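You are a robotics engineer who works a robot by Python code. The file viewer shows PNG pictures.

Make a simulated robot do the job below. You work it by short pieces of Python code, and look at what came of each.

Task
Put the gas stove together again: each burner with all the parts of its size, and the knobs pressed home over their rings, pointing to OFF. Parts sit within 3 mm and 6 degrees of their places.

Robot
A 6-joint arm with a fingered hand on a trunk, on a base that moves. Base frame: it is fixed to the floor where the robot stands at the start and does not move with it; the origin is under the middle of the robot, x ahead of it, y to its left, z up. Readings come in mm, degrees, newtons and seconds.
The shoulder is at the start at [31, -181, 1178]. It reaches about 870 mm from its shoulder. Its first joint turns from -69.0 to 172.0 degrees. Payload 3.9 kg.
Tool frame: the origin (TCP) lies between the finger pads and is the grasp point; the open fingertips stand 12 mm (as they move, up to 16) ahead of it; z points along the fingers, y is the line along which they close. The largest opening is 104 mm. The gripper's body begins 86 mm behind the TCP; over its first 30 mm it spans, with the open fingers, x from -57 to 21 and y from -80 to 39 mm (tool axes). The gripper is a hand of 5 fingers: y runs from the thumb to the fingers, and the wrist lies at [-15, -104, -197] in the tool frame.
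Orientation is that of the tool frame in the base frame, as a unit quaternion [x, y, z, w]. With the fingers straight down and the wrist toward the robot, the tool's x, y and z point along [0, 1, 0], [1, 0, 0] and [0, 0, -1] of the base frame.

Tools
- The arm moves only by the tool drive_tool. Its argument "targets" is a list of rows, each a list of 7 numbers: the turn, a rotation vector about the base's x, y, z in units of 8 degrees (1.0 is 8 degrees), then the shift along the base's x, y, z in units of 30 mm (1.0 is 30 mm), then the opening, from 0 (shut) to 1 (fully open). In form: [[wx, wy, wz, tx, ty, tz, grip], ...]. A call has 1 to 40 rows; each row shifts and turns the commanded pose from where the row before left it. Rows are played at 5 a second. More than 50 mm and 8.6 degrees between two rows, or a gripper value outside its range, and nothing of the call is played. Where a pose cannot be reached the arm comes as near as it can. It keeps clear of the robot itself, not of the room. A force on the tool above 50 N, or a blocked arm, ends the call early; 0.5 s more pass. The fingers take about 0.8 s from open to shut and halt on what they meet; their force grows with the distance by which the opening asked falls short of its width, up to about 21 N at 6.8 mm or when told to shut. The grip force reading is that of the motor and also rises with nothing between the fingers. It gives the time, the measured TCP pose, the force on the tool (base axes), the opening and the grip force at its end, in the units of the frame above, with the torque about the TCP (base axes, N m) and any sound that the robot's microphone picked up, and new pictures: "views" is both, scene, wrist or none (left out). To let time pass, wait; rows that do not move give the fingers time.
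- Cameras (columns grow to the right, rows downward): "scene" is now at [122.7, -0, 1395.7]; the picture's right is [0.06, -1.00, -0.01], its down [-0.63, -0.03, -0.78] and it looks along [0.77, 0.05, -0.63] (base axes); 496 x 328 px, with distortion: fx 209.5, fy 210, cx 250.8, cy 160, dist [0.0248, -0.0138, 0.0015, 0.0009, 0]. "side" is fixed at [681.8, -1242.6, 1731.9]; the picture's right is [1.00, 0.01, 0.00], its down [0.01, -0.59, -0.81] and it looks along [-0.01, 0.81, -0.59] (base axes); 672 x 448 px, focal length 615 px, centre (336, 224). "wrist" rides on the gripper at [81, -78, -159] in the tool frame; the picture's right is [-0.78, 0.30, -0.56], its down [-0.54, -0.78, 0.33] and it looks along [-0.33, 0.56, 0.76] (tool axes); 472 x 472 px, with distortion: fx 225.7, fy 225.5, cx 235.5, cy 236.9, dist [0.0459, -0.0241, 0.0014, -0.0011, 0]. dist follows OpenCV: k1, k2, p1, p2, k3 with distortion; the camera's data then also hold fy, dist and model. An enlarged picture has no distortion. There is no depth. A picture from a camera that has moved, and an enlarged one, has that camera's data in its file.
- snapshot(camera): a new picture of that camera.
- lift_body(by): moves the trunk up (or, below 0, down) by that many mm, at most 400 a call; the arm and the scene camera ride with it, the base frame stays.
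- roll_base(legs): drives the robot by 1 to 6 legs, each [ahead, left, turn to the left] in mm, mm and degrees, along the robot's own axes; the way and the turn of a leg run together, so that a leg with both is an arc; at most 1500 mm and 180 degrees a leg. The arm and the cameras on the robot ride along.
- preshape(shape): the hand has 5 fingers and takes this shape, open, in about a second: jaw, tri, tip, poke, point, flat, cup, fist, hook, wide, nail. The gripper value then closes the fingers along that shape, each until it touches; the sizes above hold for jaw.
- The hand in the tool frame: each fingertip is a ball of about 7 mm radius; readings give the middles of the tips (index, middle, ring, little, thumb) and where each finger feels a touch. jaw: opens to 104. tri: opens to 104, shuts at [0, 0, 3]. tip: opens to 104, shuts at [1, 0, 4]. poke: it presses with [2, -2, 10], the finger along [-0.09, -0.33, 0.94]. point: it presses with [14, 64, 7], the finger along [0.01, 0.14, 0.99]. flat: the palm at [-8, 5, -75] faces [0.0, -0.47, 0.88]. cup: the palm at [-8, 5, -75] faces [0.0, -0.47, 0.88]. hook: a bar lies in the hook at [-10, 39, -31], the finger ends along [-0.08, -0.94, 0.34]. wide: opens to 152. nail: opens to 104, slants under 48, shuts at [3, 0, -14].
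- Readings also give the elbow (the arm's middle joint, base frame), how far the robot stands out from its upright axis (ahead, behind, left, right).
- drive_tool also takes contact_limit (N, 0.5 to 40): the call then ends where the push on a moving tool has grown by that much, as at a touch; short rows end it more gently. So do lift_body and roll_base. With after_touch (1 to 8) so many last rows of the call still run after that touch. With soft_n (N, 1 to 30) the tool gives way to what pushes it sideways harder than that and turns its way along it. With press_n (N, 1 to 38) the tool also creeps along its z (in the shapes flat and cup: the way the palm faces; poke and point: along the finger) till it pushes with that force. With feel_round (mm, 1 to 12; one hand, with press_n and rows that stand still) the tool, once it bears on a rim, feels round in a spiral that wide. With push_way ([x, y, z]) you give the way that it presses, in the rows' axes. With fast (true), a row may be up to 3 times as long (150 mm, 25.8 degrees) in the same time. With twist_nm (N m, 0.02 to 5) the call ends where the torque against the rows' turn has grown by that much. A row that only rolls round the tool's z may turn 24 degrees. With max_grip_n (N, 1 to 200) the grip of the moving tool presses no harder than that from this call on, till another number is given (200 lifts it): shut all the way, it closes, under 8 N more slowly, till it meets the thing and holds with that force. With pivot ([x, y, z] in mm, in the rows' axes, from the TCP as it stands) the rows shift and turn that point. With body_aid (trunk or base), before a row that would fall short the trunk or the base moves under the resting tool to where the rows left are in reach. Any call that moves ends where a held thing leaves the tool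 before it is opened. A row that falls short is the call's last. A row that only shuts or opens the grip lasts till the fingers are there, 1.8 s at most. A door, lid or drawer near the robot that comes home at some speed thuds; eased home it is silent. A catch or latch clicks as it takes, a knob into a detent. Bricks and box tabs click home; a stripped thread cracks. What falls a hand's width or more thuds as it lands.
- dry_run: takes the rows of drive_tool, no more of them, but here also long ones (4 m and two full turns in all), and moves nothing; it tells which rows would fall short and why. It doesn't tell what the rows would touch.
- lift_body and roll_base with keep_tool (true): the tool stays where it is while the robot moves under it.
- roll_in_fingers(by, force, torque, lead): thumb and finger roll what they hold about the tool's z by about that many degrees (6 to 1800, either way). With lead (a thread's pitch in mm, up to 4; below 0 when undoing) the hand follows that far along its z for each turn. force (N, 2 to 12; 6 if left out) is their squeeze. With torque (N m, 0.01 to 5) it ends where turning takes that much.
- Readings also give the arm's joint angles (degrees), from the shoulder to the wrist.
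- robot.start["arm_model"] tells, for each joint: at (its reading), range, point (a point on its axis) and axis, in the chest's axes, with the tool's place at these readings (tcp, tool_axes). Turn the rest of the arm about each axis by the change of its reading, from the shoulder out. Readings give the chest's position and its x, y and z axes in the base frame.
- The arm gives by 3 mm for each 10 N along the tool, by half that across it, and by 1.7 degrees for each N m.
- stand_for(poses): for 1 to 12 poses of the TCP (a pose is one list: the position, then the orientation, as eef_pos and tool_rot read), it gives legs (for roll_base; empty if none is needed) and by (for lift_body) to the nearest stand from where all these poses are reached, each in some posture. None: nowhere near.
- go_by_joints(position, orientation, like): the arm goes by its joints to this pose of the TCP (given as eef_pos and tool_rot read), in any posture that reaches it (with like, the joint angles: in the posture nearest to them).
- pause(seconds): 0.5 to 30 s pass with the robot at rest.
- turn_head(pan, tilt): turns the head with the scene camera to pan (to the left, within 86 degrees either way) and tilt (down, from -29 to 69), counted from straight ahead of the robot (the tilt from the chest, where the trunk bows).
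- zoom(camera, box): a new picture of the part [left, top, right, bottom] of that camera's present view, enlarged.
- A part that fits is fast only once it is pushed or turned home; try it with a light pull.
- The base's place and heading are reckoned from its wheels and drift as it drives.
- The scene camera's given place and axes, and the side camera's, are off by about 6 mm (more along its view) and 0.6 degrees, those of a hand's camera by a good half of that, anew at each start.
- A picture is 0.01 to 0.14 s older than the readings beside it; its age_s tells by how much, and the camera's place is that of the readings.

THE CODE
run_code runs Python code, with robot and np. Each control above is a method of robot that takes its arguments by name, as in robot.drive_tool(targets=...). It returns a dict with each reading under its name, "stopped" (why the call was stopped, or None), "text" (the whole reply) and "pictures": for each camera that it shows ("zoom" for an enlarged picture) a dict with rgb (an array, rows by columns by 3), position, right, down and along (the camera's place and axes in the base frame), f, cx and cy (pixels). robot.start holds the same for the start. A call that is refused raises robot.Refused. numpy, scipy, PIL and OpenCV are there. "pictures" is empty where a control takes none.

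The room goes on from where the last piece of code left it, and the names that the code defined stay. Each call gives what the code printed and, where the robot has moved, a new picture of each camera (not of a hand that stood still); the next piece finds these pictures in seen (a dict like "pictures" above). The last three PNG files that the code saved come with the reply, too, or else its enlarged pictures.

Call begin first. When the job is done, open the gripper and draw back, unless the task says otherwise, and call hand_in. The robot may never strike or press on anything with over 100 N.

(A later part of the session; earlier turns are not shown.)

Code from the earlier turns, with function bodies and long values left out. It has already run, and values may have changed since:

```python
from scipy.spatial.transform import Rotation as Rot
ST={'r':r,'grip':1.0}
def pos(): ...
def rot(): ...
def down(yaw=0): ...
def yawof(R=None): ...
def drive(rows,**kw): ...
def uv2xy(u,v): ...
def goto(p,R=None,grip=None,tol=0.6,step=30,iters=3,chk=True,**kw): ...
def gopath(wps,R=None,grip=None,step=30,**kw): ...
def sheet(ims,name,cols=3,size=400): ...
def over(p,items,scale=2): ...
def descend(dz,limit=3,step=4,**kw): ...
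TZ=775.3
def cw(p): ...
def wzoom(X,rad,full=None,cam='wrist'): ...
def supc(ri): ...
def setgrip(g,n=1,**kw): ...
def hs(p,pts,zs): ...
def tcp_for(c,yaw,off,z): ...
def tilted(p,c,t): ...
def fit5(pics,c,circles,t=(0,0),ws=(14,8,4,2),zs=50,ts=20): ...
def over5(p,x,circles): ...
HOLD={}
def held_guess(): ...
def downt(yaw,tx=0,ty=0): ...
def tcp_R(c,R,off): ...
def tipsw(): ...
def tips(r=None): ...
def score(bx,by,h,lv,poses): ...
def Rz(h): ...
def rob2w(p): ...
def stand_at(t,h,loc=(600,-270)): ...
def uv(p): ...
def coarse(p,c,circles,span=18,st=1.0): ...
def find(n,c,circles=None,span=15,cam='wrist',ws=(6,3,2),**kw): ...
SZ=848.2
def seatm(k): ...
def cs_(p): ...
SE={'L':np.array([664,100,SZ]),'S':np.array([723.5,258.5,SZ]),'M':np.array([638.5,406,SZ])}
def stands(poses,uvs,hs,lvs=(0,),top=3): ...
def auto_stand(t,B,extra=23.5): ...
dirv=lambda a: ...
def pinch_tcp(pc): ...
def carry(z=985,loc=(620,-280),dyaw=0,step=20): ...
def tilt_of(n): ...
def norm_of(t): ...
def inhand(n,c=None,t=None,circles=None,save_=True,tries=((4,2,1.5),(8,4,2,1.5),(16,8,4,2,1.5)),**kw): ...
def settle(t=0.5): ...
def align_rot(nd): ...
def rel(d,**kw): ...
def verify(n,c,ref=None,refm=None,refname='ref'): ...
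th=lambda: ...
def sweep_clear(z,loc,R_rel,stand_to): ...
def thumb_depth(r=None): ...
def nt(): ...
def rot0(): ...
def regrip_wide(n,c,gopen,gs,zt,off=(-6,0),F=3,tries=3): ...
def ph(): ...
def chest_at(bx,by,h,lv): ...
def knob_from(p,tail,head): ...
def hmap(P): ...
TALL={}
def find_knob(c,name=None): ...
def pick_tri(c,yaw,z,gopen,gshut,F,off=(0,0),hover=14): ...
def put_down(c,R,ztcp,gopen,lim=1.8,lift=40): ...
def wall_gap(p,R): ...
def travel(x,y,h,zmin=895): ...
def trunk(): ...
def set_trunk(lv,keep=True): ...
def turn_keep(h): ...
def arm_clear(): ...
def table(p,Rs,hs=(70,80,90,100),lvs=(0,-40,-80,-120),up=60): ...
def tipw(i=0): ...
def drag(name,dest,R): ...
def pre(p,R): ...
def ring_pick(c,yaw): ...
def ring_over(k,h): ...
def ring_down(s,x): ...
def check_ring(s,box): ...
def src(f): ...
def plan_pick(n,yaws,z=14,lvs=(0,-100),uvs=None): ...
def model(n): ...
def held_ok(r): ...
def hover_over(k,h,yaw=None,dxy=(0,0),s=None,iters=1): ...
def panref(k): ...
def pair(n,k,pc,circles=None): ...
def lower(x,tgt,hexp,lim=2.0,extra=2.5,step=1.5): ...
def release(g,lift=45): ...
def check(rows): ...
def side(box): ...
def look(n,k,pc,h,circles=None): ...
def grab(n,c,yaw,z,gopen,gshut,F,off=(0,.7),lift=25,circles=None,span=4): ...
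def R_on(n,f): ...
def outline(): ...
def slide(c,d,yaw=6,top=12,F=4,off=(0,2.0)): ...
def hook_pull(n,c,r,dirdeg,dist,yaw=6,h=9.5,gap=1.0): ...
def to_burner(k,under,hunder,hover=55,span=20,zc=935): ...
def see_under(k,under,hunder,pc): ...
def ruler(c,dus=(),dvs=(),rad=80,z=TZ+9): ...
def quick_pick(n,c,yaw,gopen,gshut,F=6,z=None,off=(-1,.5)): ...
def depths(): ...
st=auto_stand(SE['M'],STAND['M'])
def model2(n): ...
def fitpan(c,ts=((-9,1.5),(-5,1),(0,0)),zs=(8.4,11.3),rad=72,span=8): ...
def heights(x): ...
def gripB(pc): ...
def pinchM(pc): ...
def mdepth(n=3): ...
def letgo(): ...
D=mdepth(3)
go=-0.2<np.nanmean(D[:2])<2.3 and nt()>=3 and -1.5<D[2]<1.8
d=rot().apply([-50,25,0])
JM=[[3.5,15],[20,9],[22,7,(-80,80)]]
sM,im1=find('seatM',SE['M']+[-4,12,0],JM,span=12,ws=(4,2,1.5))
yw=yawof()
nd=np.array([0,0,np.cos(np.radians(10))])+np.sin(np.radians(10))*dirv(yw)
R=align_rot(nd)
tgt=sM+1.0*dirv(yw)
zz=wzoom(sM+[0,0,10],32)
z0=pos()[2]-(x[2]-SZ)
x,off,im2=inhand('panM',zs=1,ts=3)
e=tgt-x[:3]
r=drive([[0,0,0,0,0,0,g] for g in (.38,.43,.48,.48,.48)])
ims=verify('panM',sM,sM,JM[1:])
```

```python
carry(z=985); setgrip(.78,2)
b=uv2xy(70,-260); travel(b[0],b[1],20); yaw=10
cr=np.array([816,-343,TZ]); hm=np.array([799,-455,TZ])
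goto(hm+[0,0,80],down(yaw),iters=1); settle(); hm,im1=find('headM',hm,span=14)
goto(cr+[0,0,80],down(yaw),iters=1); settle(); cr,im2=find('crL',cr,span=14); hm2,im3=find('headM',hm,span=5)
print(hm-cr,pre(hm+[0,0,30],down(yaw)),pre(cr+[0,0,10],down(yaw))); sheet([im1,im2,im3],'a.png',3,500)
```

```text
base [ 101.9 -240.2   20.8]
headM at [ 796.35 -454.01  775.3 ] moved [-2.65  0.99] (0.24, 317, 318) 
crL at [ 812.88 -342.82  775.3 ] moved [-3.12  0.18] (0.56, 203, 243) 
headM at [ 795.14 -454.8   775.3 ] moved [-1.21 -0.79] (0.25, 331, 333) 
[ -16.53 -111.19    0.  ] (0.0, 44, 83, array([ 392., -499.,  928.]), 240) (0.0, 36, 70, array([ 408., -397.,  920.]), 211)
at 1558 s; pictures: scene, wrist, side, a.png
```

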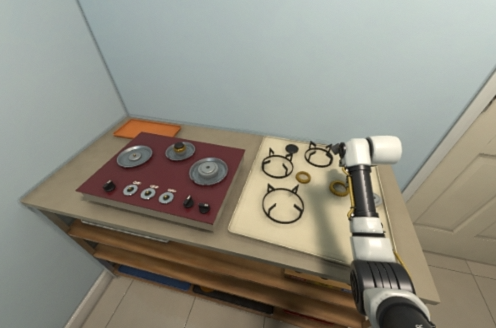

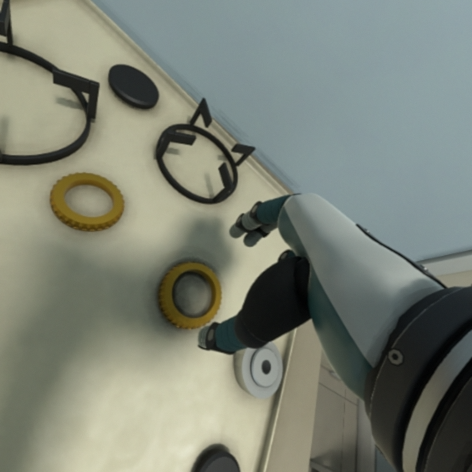

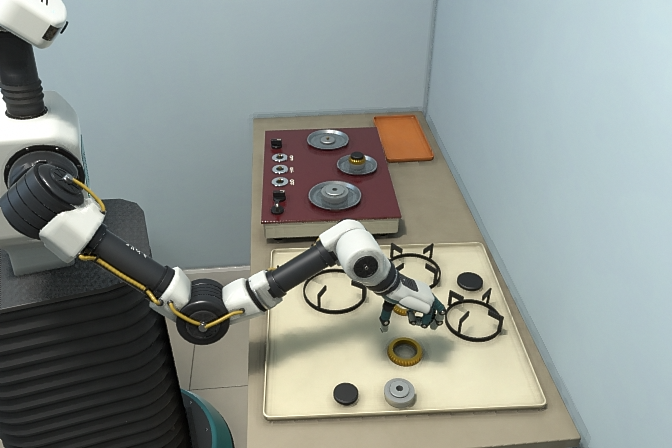

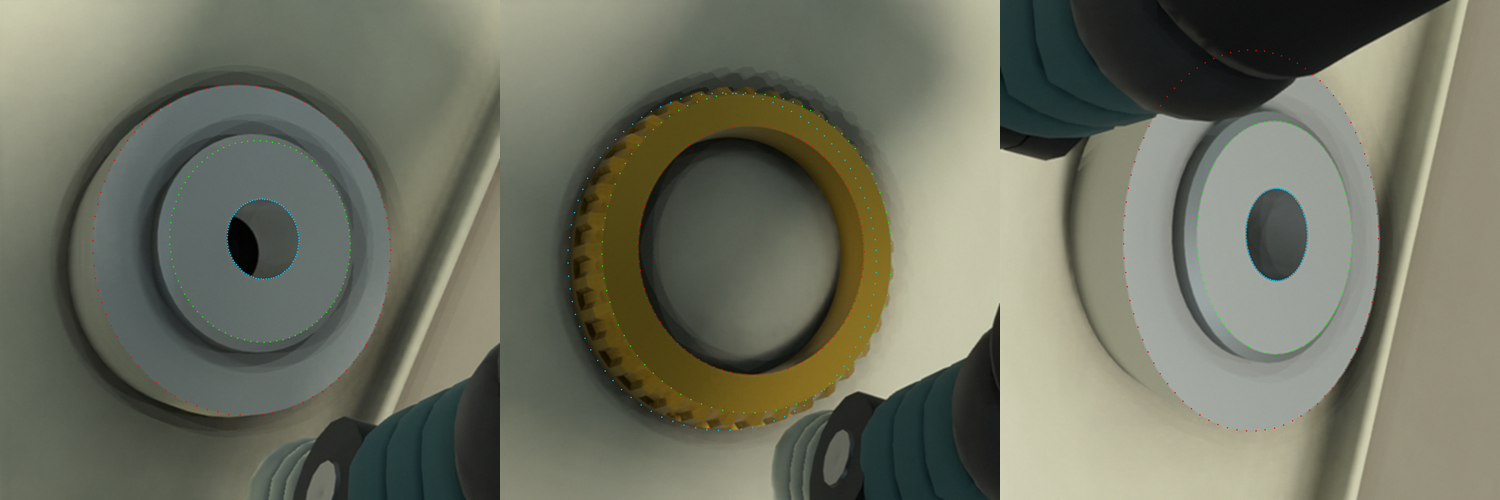

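```python
def hop(n,c,dst,yaw,gopen,gshut,F=8,up=29,hend=20.5,off=(-1,.5)):
    R=down(yaw)*Rot.from_euler('x',-.6,degrees=True)
    if abs(ST['grip']-gopen)>.02: setgrip(gopen,2)
    goto(tcp_for(c,yaw,off,TZ+26),R,iters=2); settle()
    d=np.array(dst)-c; d[2]=0
    r=descend(18,2.0,1.8); settle(); e=tcp_for(c,yaw,off,0)-pos(); print('touch',r['stopped'] is not None,pos()[2]-TZ,e[:2])
    rel([e[0]*.5,e[1]*.5,-.3]); setgrip(gopen-.05,2)
    nn=int(np.ceil(np.linalg.norm(d)/28)); dz=(hend-up)
    rows=[[0,0,0,0,0,0,gshut]]*2+[[0,0,0,0,0,up/2/30,gshut]]*2+[[0,0,0,d[0]/nn/30,d[1]/nn/30,0,gshut]]*nn+[[0,0,0,0,0,0,gshut],[0,0,0,0,0,dz/2/30,gshut],[0,0,0,0,0,dz/2/30,gshut]]
    check(rows); t0=ST['r']['time_s']; r=drive(rows,max_grip_n=F); print('hop',r['time_s']-t0,depths()); tips()
    return r
r=hop('crL',cr,hm,yaw,.78,.55)
if not r['stopped']:
    r=descend(5,1.5,1.5); print(r['stopped'] is not None,pos()[2]-TZ)
setgrip(.80,3); rel([0,0,45],step=10); settle()
x,off,im=inhand('crL',np.r_[hm[:2],TZ+18],circles=model2('crL'),save_=False); h2,im2=find('headM',hm,circles=model('headM')[1:],span=5); print('crown-head',x[:3]-h2)
sheet([im,side([370,355,430,415])],'a.png',2,650)
```

```text
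touch True 9.400000000000091 [ 0.41 -2.83]
hop 2.7999999999999545 [-1.8, -0.6, None, None, -0.5]
gap 64.3 F 7.3 tips [[8.7, 38.4, 3.8], [-8.1, 39.4, 3.5], [-25.0, -4.3, -64.7], [-36.6, -5.9, -71.3], [0.4, -39.8, 3.2]] 
   touch [[7.1, 33.5, 5.6], [-8.2, 34.8, 4.1], None, None, [-1.0, -33.9, 3.7]] z 807.0 f [0.7, -0.3, -2.6]
True 28.800000000000068
crL in hand: at [ 798.5  -455.77  793.22] tilt [-0.33 -0.35] tool off [-6.2   0.02 56.88] (0.23, 244, 244)
headM at [ 795.14 -455.22  775.3 ] moved [-1.21 -1.2 ] (0.25, 235, 240) 
crown-head [ 3.36 -0.55 17.92]
at 1574 s; pictures: scene, wrist, side, a.png
```

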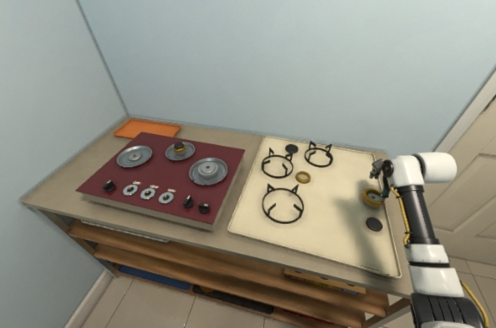

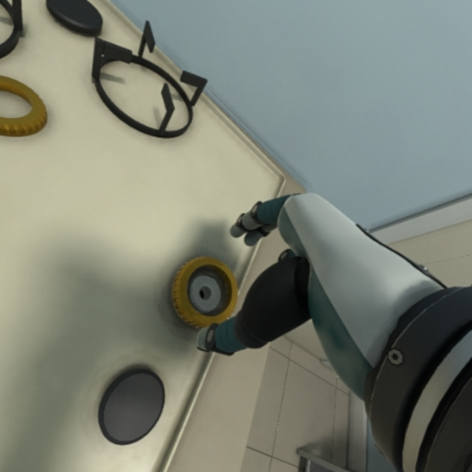

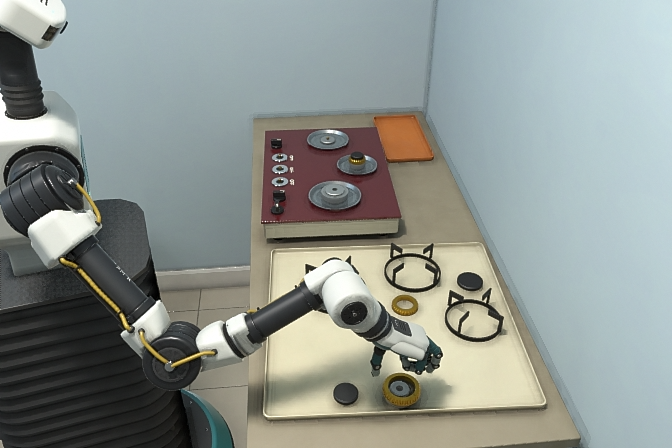

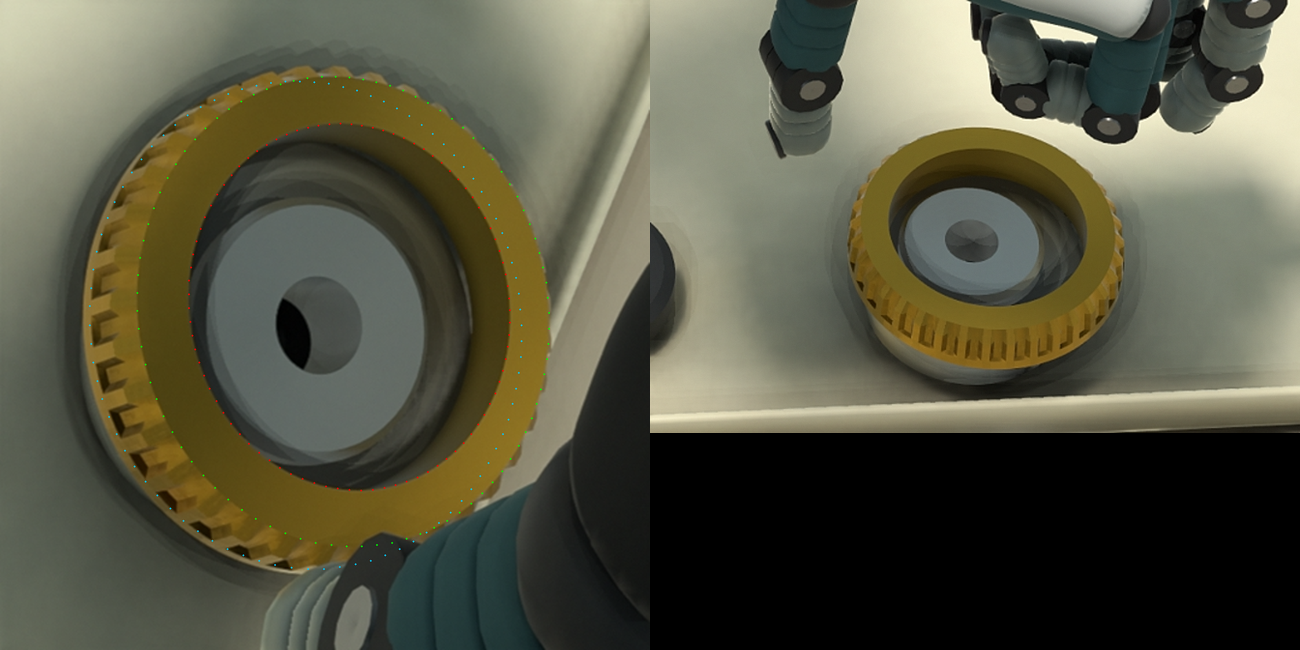

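```python
_model3=model
def model(n): return model2(n) or _model3(n)
c=np.r_[x[:2],TZ+17.8]
goto(tcp_for(c,yaw,(-1,.5),c[2]+20),down(yaw),iters=2); settle(); c,im=find('crL',c,span=3)
r=pick_tri(c,yaw,c[2]+6.3,.79,.55,7,off=(-1,.5),hover=10); print(mdepth(2))
HOLD['off']=rot().inv().apply(c-pos()); HOLD['n']=rot().inv().apply([0,0,1])
rel([0,0,10],step=3); print('lifted',mdepth(2),ST['r']['mean force']); x,off,im1=inhand('crL',zs=3,ts=8)
g=ST['grip']
for i in range(2):
    r=drive([[0,0,0,0,0,.3,g],[0,0,.6,0,0,0,g],[0,0,.6,0,0,0,g],[0,0,-.6,0,0,0,g],[0,0,-.6,0,0,0,g],[0,0,0,.2,.2,-.15,g],[0,0,0,-.2,-.2,-.15,g]])
    print('shaken',mdepth(3),ST['r']['finger_gap']); x,off,im2=inhand('crL',zs=3,ts=8)
sheet([im1,im2,side([370,345,430,405])],'a.png',3,520)
```

```text
crL at [ 798.47 -454.76  793.1 ] moved [-0.03  1.  ] (0.38, 183, 212) 
gap 66.7 F 6.9 tips [[9.2, 39.9, 3.2], [-8.9, 40.8, 3.5], [-24.7, -4.5, -64.8], [-37.1, -3.8, -70.6], [0.2, -40.3, 2.8]] 
   touch [[7.5, 35.1, 3.6], [-7.9, 36.7, 3.6], None, None, [0.0, -33.8, 4.4]] z 800.2 f [0.2, -0.8, -0.3]
   mean [0.1, 0.59, -0.07] tips over foot [3.83 3.47 4.4 ]
[-0.6  0.1 -1.1]
lifted [-0.4 -0.7 -1. ] [-0.34, -0.21, -2.03]
crL in hand: at [ 798.32 -453.46  804.74] tilt [ 0.36 -0.45] tool off [-0.04  0.95  6.46] (0.22, 172, 172)
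shaken [-0.2 -0.1 -0.9] 64.6
crL in hand: at [ 797.34 -455.92  804.85] tilt [ 0.51 -0.35] tool off [-1.84  0.4   5.15] (0.23, 169, 169)
shaken [-0.2 -0.1 -0.2] 64.8
crL in hand: at [ 798.17 -454.73  803.38] tilt [ 0.46 -0.14] tool off [-1.01 -0.3   5.52] (0.2, 173, 173)
at 1593 s; pictures: scene, wrist, side, a.png
```

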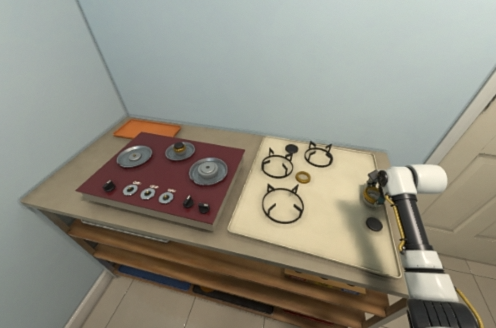

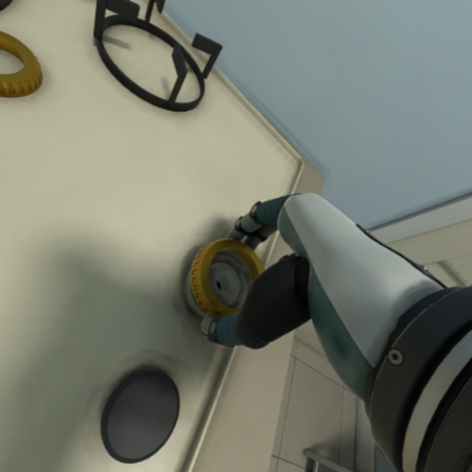

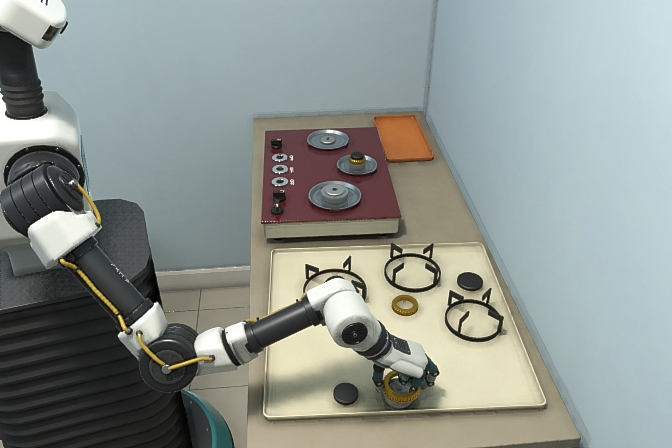

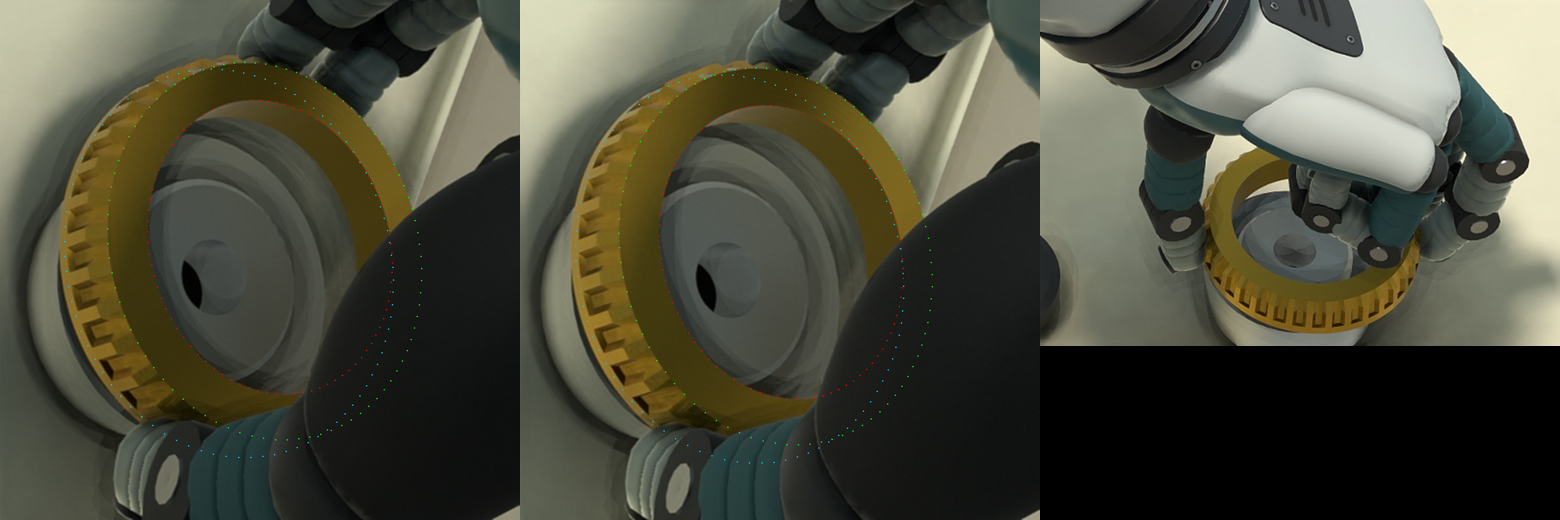

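```python
SE['L']=np.array([659,108,SZ]); SE['S']=np.array([721,259,SZ]); SE['M']=np.array([635,410,SZ])
pc,d,ims=to_burner('L','head',2.8,hover=52,zc=912); print(depths()); sheet(ims,'a.png',2,600)
```

```text
gap 64.8 F 6.8 tips [[8.7, 39.3, 3.8], [-8.9, 40.8, 3.5], [-25.4, -4.2, -66.2], [-37.1, -3.8, -70.6], [0.2, -40.3, 2.8]] 
   touch [[7.6, 35.1, 3.8], [-8.1, 35.9, 4.4], None, None, [-0.1, -34.0, 2.6]] z 912.8 f [-0.3, 1.0, -2.1]
base [ 54.6 -91.4  41.9]
gap 64.8 F 6.4 tips [[8.7, 39.3, 3.8], [-8.9, 40.8, 3.5], [-25.4, -4.2, -66.2], [-37.1, -3.8, -70.6], [0.2, -40.3, 2.8]] 
   touch [[6.5, 35.0, 4.7], [-7.8, 36.6, 4.0], None, None, [0.3, -34.0, 4.2]] z 912.1 f [0.6, 0.5, -2.2]
pre (0.0, 20, 82, array([371., -74., 924.]), 284) (0.0, 26, 49, array([353., -88., 906.]), 284)
panL at [658.33 113.69 848.2 ] moved [-0.67 -0.31] (0.72, 92, 137) 
head at [658.87 113.83 851.  ] moved [0.59 0.13] (0.45, 149, 149) 
pan [658.28 113.7  848.2 ] (0.26, 80, 80) head - pan [0.59 0.13 0.  ]
gap 64.8 F 6.9 tips [[8.7, 39.3, 3.8], [-8.9, 40.8, 3.5], [-25.4, -4.2, -66.2], [-37.1, -3.8, -70.6], [0.2, -40.3, 2.8]] 
   touch [[7.3, 35.5, 3.7], [-7.8, 36.8, 3.8], None, None, [-0.2, -34.0, 4.1]] z 911.1 f [0.3, 0.0, -1.4]
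[0.1, -0.3, None, None, -1.3]
at 1603 s; pictures: scene, wrist, side, a.png
```

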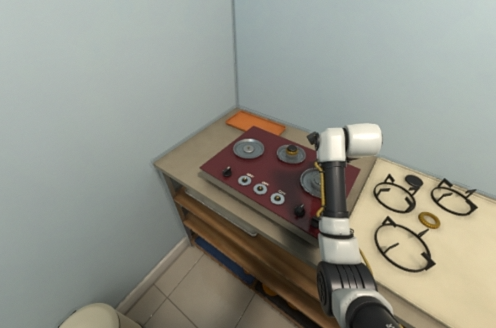

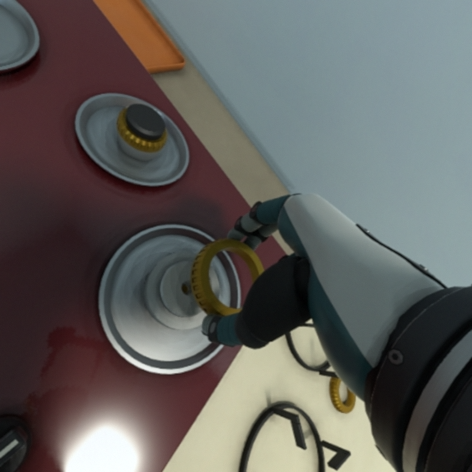

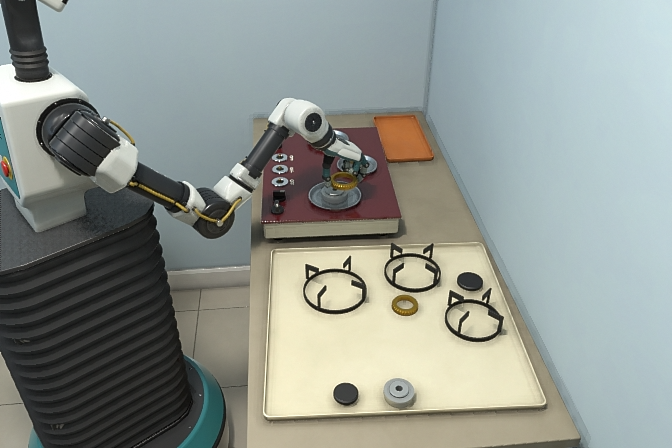

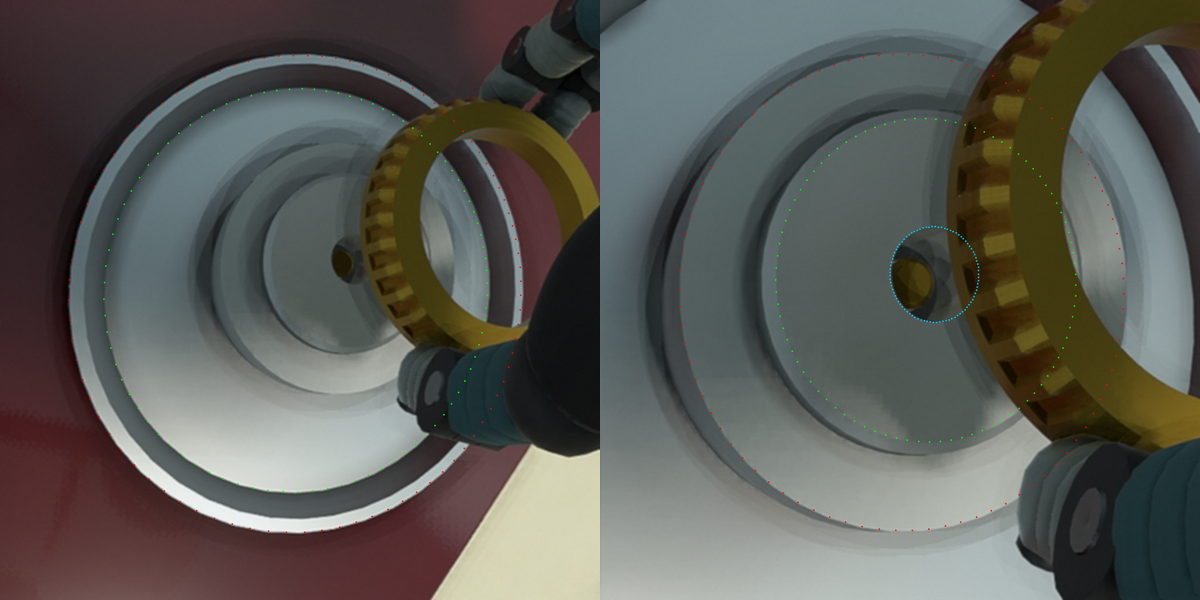

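```python
x,off,im=inhand('crL',zs=1,ts=5)
R=hover_over('L',30,s=pc+d,iters=1)
x,p2,ims=pair('crL','L',pc); print('want',d,depths()); sheet(ims[1:]+[side([312,170,357,205])],'a.png',2,700)
```

```text
crL in hand: at [679.19 101.64 905.1 ] tilt [-0.12  0.72] tool off [-0.01 -1.31  6.02] (0.25, 154, 154)
pre (0.0, 23, 64, array([345., -67., 911.]), 302) (0.0, 23, 47, array([335., -76., 902.]), 302)
crL in hand: at [660.39 114.59 877.3 ] tilt [ 0.54 -0.52] tool off [ 0.26 -1.61  6.09] (0.22, 172, 172)
   pan [657.31 113.78 848.2 ] (0.27, 76, 76)  part-pan [ 3.08  0.81 29.1 ]
want [0.59 0.13 0.  ] [-0.8, 0.0, None, None, -1.6]
at 1604 s; pictures: scene, wrist, side, a.png
```

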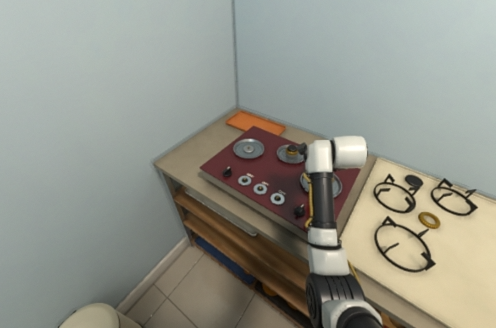

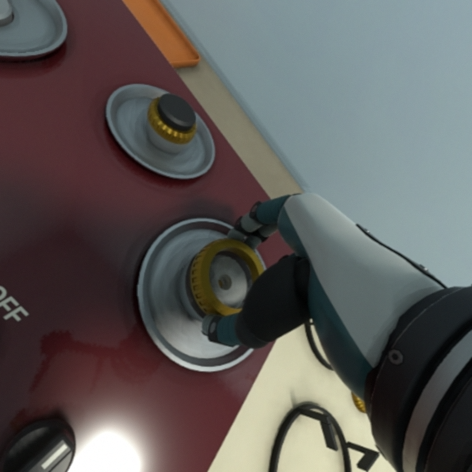

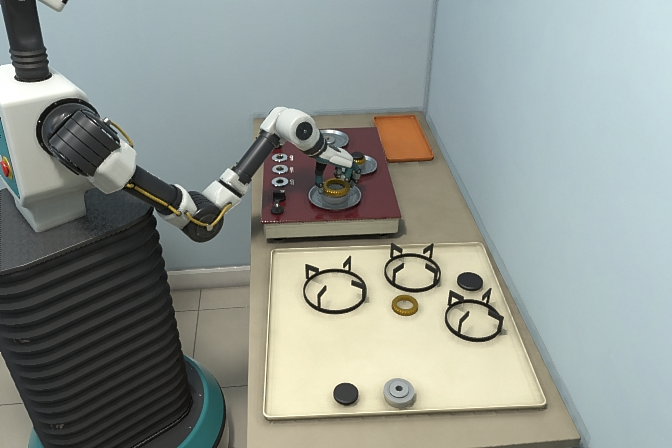

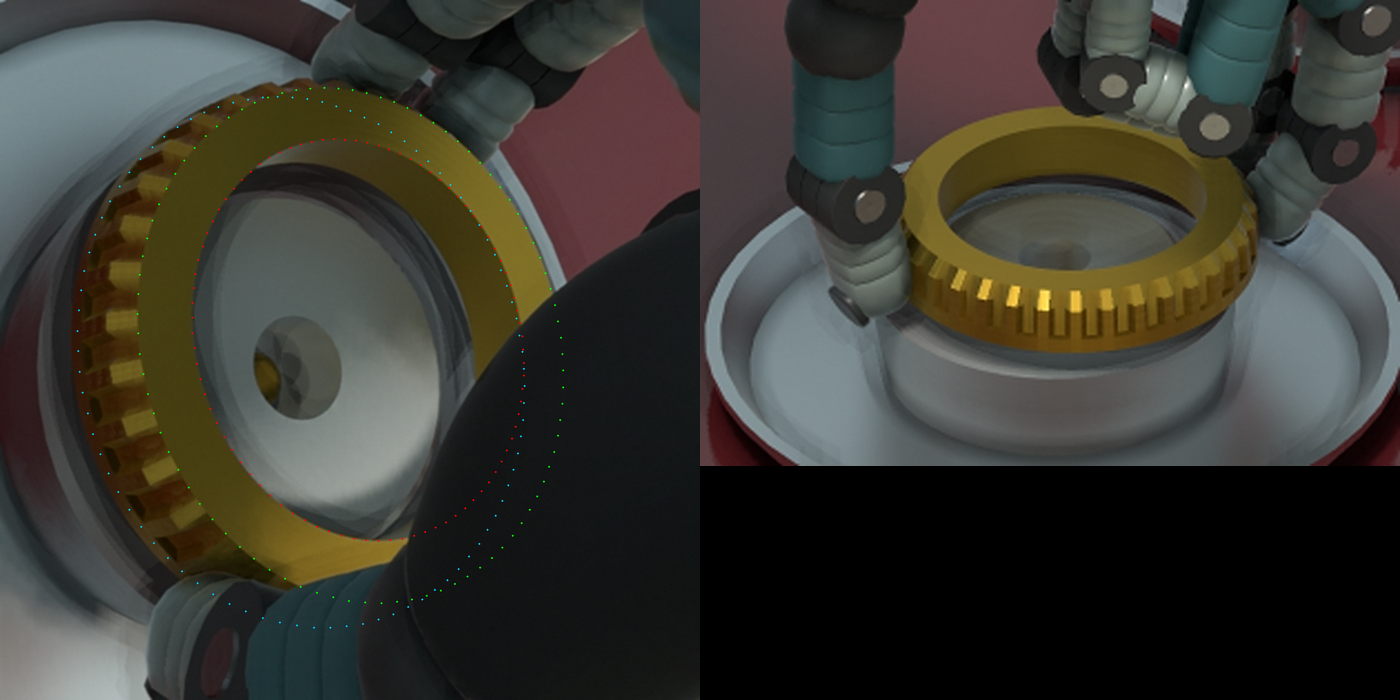

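```python
rel([-3.0,-.7,-1.5]); settle(); x,p2,ims=pair('crL','L',pc); s0=side([312,170,357,205])
h=lower(x,p2+d+[-.4,0,0],19.5,lim=2.5)
x,p2,ims=pair('crL','L',pc); sheet([s0,ims[1],side([312,170,357,205])],'a.png',3,560)
```

```text
crL in hand: at [659.14 113.53 876.14] tilt [ 0.7  -0.79] tool off [-0.91  1.46  5.67] (0.21, 174, 174)
   pan [658.84 113.94 848.2 ] (0.25, 52, 52)  part-pan [ 0.3  -0.41 27.94]
foot over stove 23.1 (expected 19.5) touch [0.18, 0.61, 0.13]
gap 64.7 F 7.1 tips [[8.7, 39.3, 3.8], [-8.9, 40.8, 3.5], [-25.4, -4.2, -66.2], [-37.1, -3.8, -70.6], [-0.7, -40.2, 3.1]] 
   touch [[7.5, 34.7, 4.2], [-7.4, 37.0, 3.9], None, None, [0.2, -34.7, 2.7]] z 877.0 f [0.6, 1.2, 0.4]
crL in hand: at [657.39 111.37 871.37] tilt [-0.01 -0.46] tool off [-1.45 -2.23  5.64] (0.24, 169, 169)
   pan [657.08 112.01 848.2 ] (0.28, 52, 52)  part-pan [ 0.31 -0.64 23.17]
at 1608 s; pictures: scene, wrist, side, a.png
```

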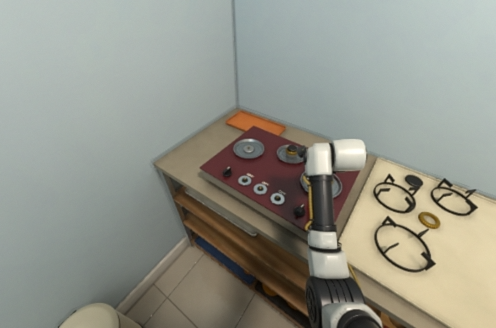

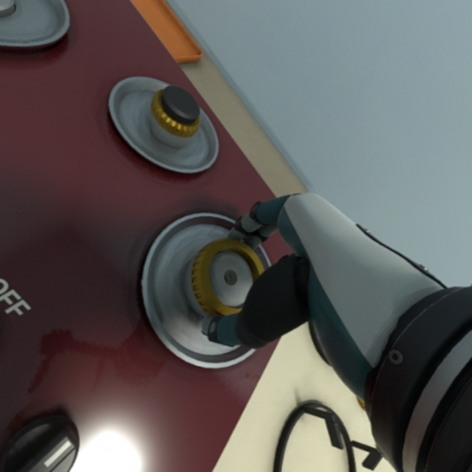

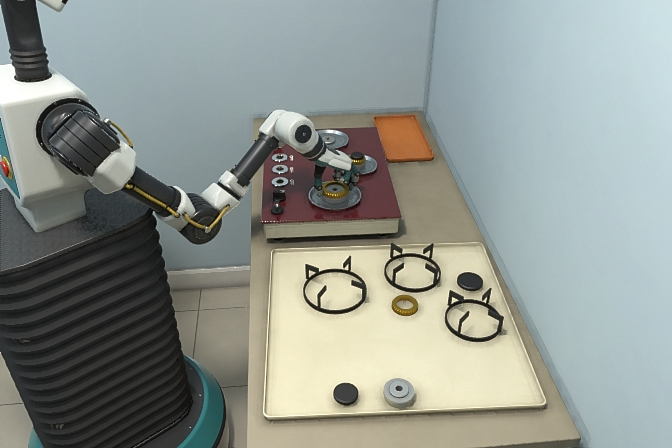

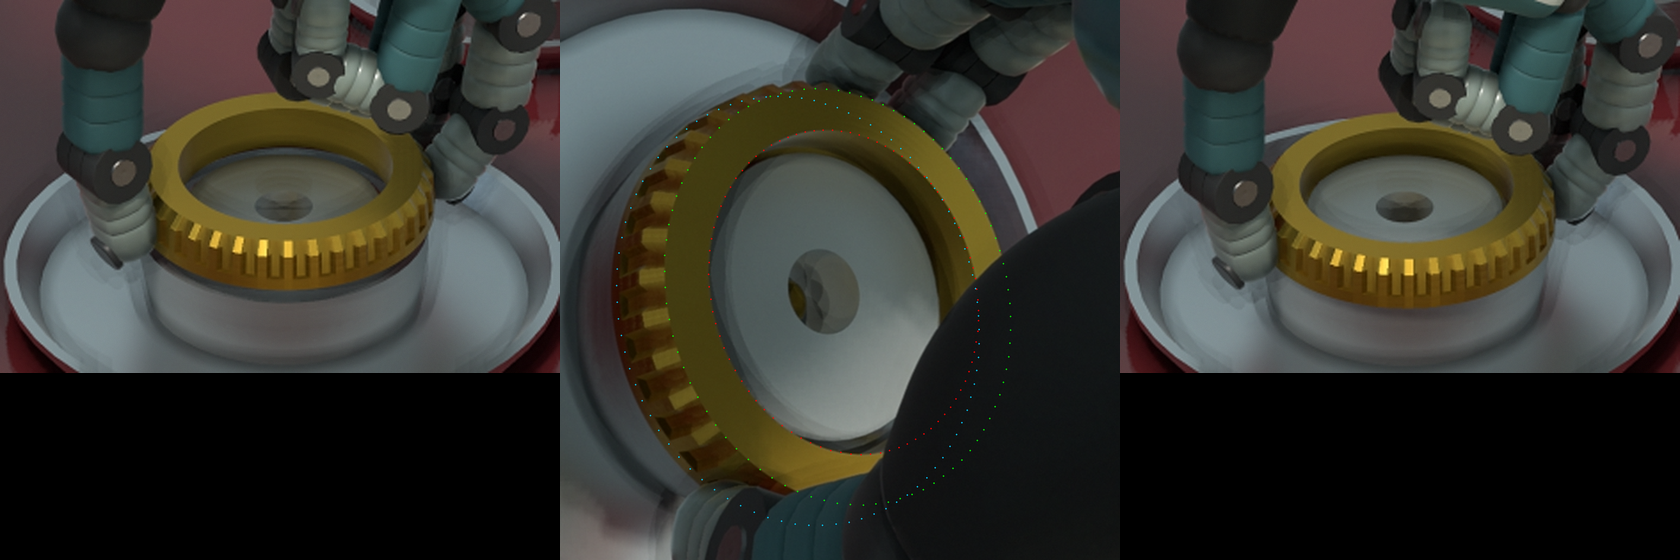

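```python
descend(1.5,2,1.5); release(.80,60); goto(np.r_[pc[:2]+[15,-15],SZ+105],rot(),iters=1); settle()
x,p2,ims=look('crL','L',pc,20.5); sheet(ims[1:2]+[side([312,170,357,205])],'a.png',2,650)
```

```text
crL in hand: at [659.53 112.42 871.37] tilt [-0.09 -0.38] tool off [18.55 -8.77 81.53] (0.21, 251, 251)
   pan [659.32 113.14 849.99] (0.25, 173, 173)  part-pan [ 0.21 -0.72 21.38]
at 1616 s; pictures: scene, wrist, side, a.png
```

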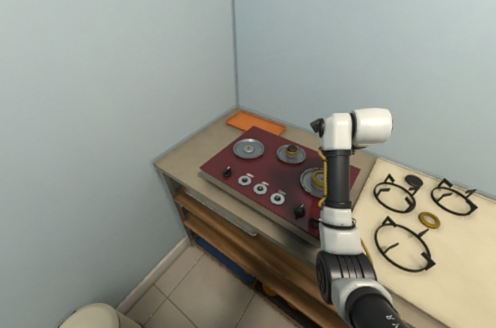

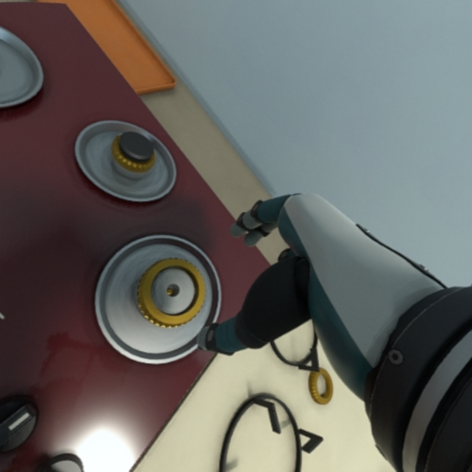

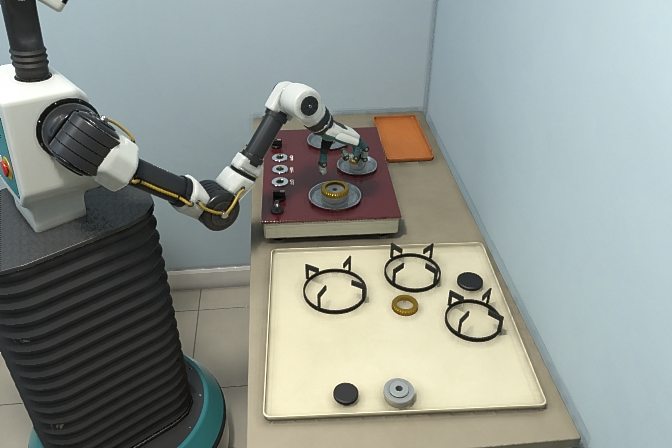

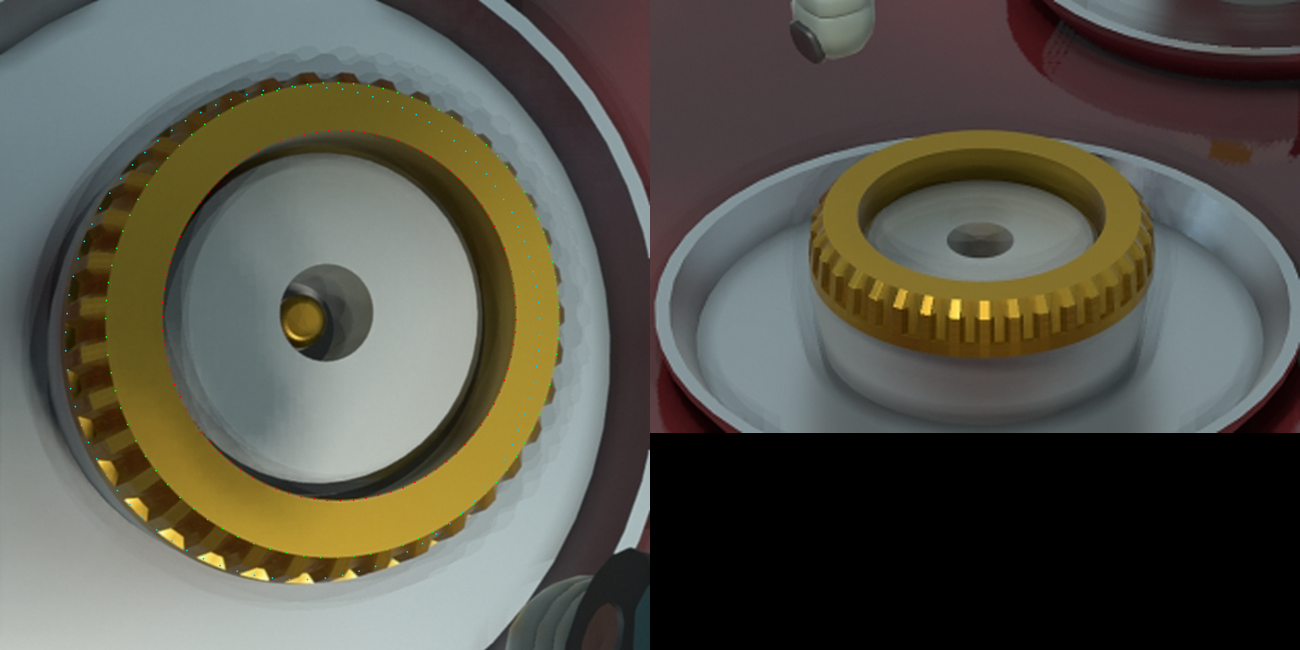

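```python
TALL.update({'L':45,'M':12}); carry(z=985); setgrip(.68,2)
b=uv2xy(138,-110); travel(b[0],b[1],43); set_trunk(-50)
c=np.array([981,-140,TZ]); yaw=6; p=c+[-35,0,110]; print(pre(p,down(yaw)),pre(c+[0,0,10],down(yaw)))
gopath([(np.r_[p[:2],960],down(yaw)),(p,down(yaw))],iters=1,step=25); settle()
c,im=find('capL',c,span=15); print(uv(c)); sheet([im,ruler(c,(50,60,70,80,90,100),(),rad=110,z=TZ-3)],'a.png',2,700)
```

```text
base [143.9 -94.8  43.1]
(0.0, 31, 75, array([ 576., -258.,  950.]), 61) (0.0, 49, 62, array([ 574., -218.,  937.]), 26)
capL at [ 980.41 -131.71  775.3 ] moved [-0.59  8.29] (0.27, 90, 110) 
[ 960.5  -236.83]
at 1627 s; pictures: scene, wrist, side, a.png
```

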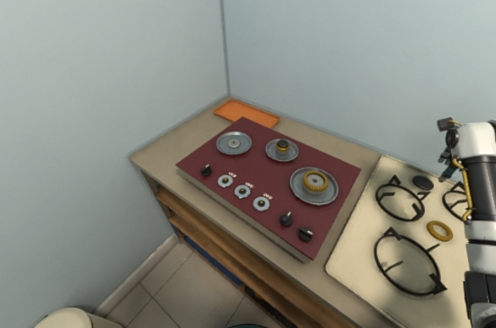

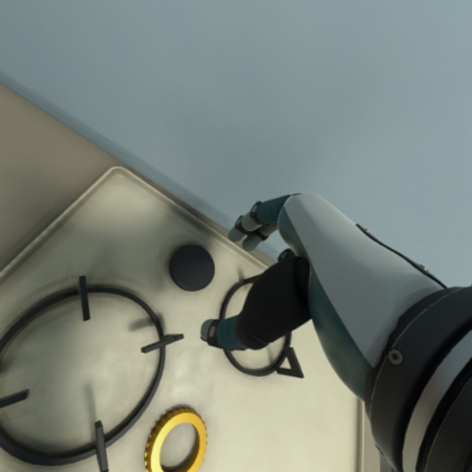

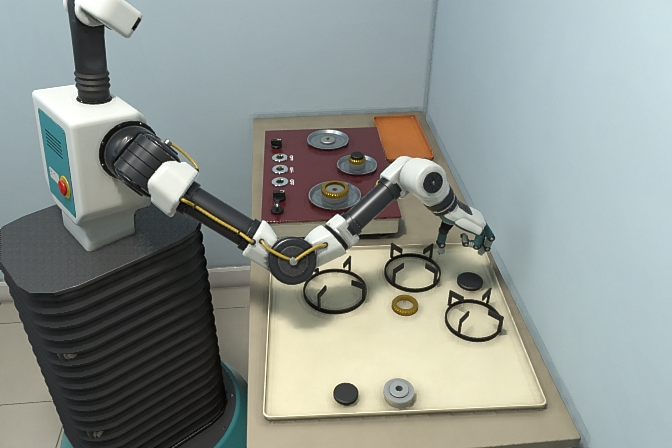

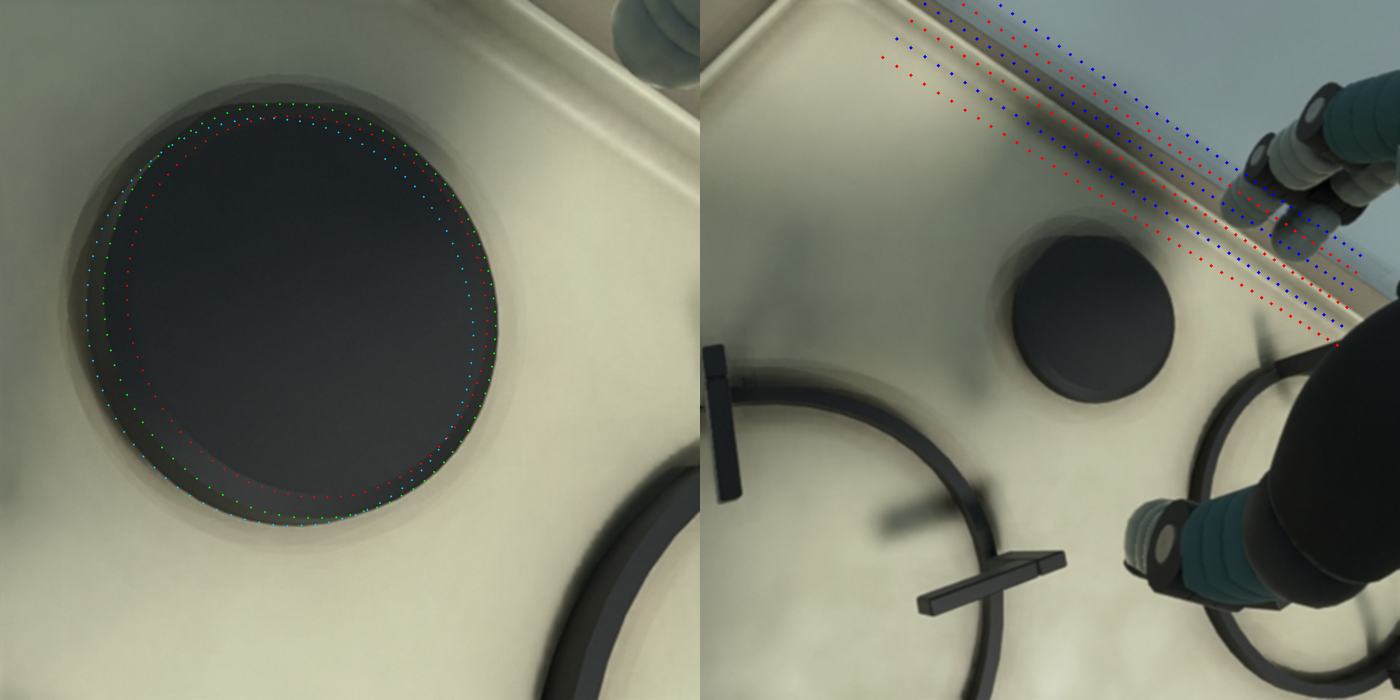

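```python
ok,c=grab('capL',c,12,TZ+10.2,.68,.42,8,off=(-1,.6),lift=10)
if ok:
    print(mdepth(3)); g=ST['grip']
    r=drive([[0,0,0,0,0,.3,g],[0,0,.4,0,0,0,g],[0,0,-.4,0,0,0,g],[0,0,0,-.2,.2,-.15,g],[0,0,0,.2,-.2,-.15,g]]); print(mdepth(3),ST['r']['finger_gap']); x,off,im=inhand('capL',zs=3,ts=8)
    sheet([im,side([440,245,500,300])],'b.png',2,600)
```

```text
pre (0.0, 50, 64, array([ 575., -219.,  939.]), 21)
capL at [ 978.45 -130.21  775.3 ] moved [-1.96  1.5 ] (0.3, 93, 100) 
gap 54.0 F 8.0 tips [[9.1, 33.8, 4.3], [-9.4, 34.7, 3.8], [-25.2, -4.8, -64.6], [-36.9, -6.6, -70.6], [-0.5, -34.1, 3.3]] 
   touch [[10.1, 33.3, 7.9], [-6.9, 31.3, 3.6], None, None, [-0.2, -30.6, 3.8]] z 786.6 f [1.1, -0.8, 2.6]
   mean [1.4, -0.12, 2.81] tips over foot [7.03 7.56 7.96]
gap 53.7 F 8.2 tips [[9.1, 33.8, 4.3], [-9.4, 34.7, 3.8], [-25.2, -4.8, -64.6], [-36.9, -6.6, -70.6], [-0.5, -34.1, 3.3]] 
   touch [[6.5, 29.8, 4.0], [-7.3, 30.3, 3.7], None, None, [-1.1, -29.0, 2.9]] z 794.6 f [-0.8, -0.1, -1.4]
weight [0.1, 0.21, -1.39]
capL in hand: at [ 978.17 -129.82  783.6 ] tilt [ 0.22 -0.47] tool off [-1.69  1.88 11.  ] (0.21, 92, 92)
[-0.1  0.   0. ]
[ 0.1 -0.4 -0.2] 53.3
capL in hand: at [ 978.84 -128.87  783.89] tilt [-2.42 -0.56] tool off [-0.31  2.34 11.01] (0.4, 76, 77)
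at 1643 s; pictures: scene, wrist, side, a.png, b.png
```

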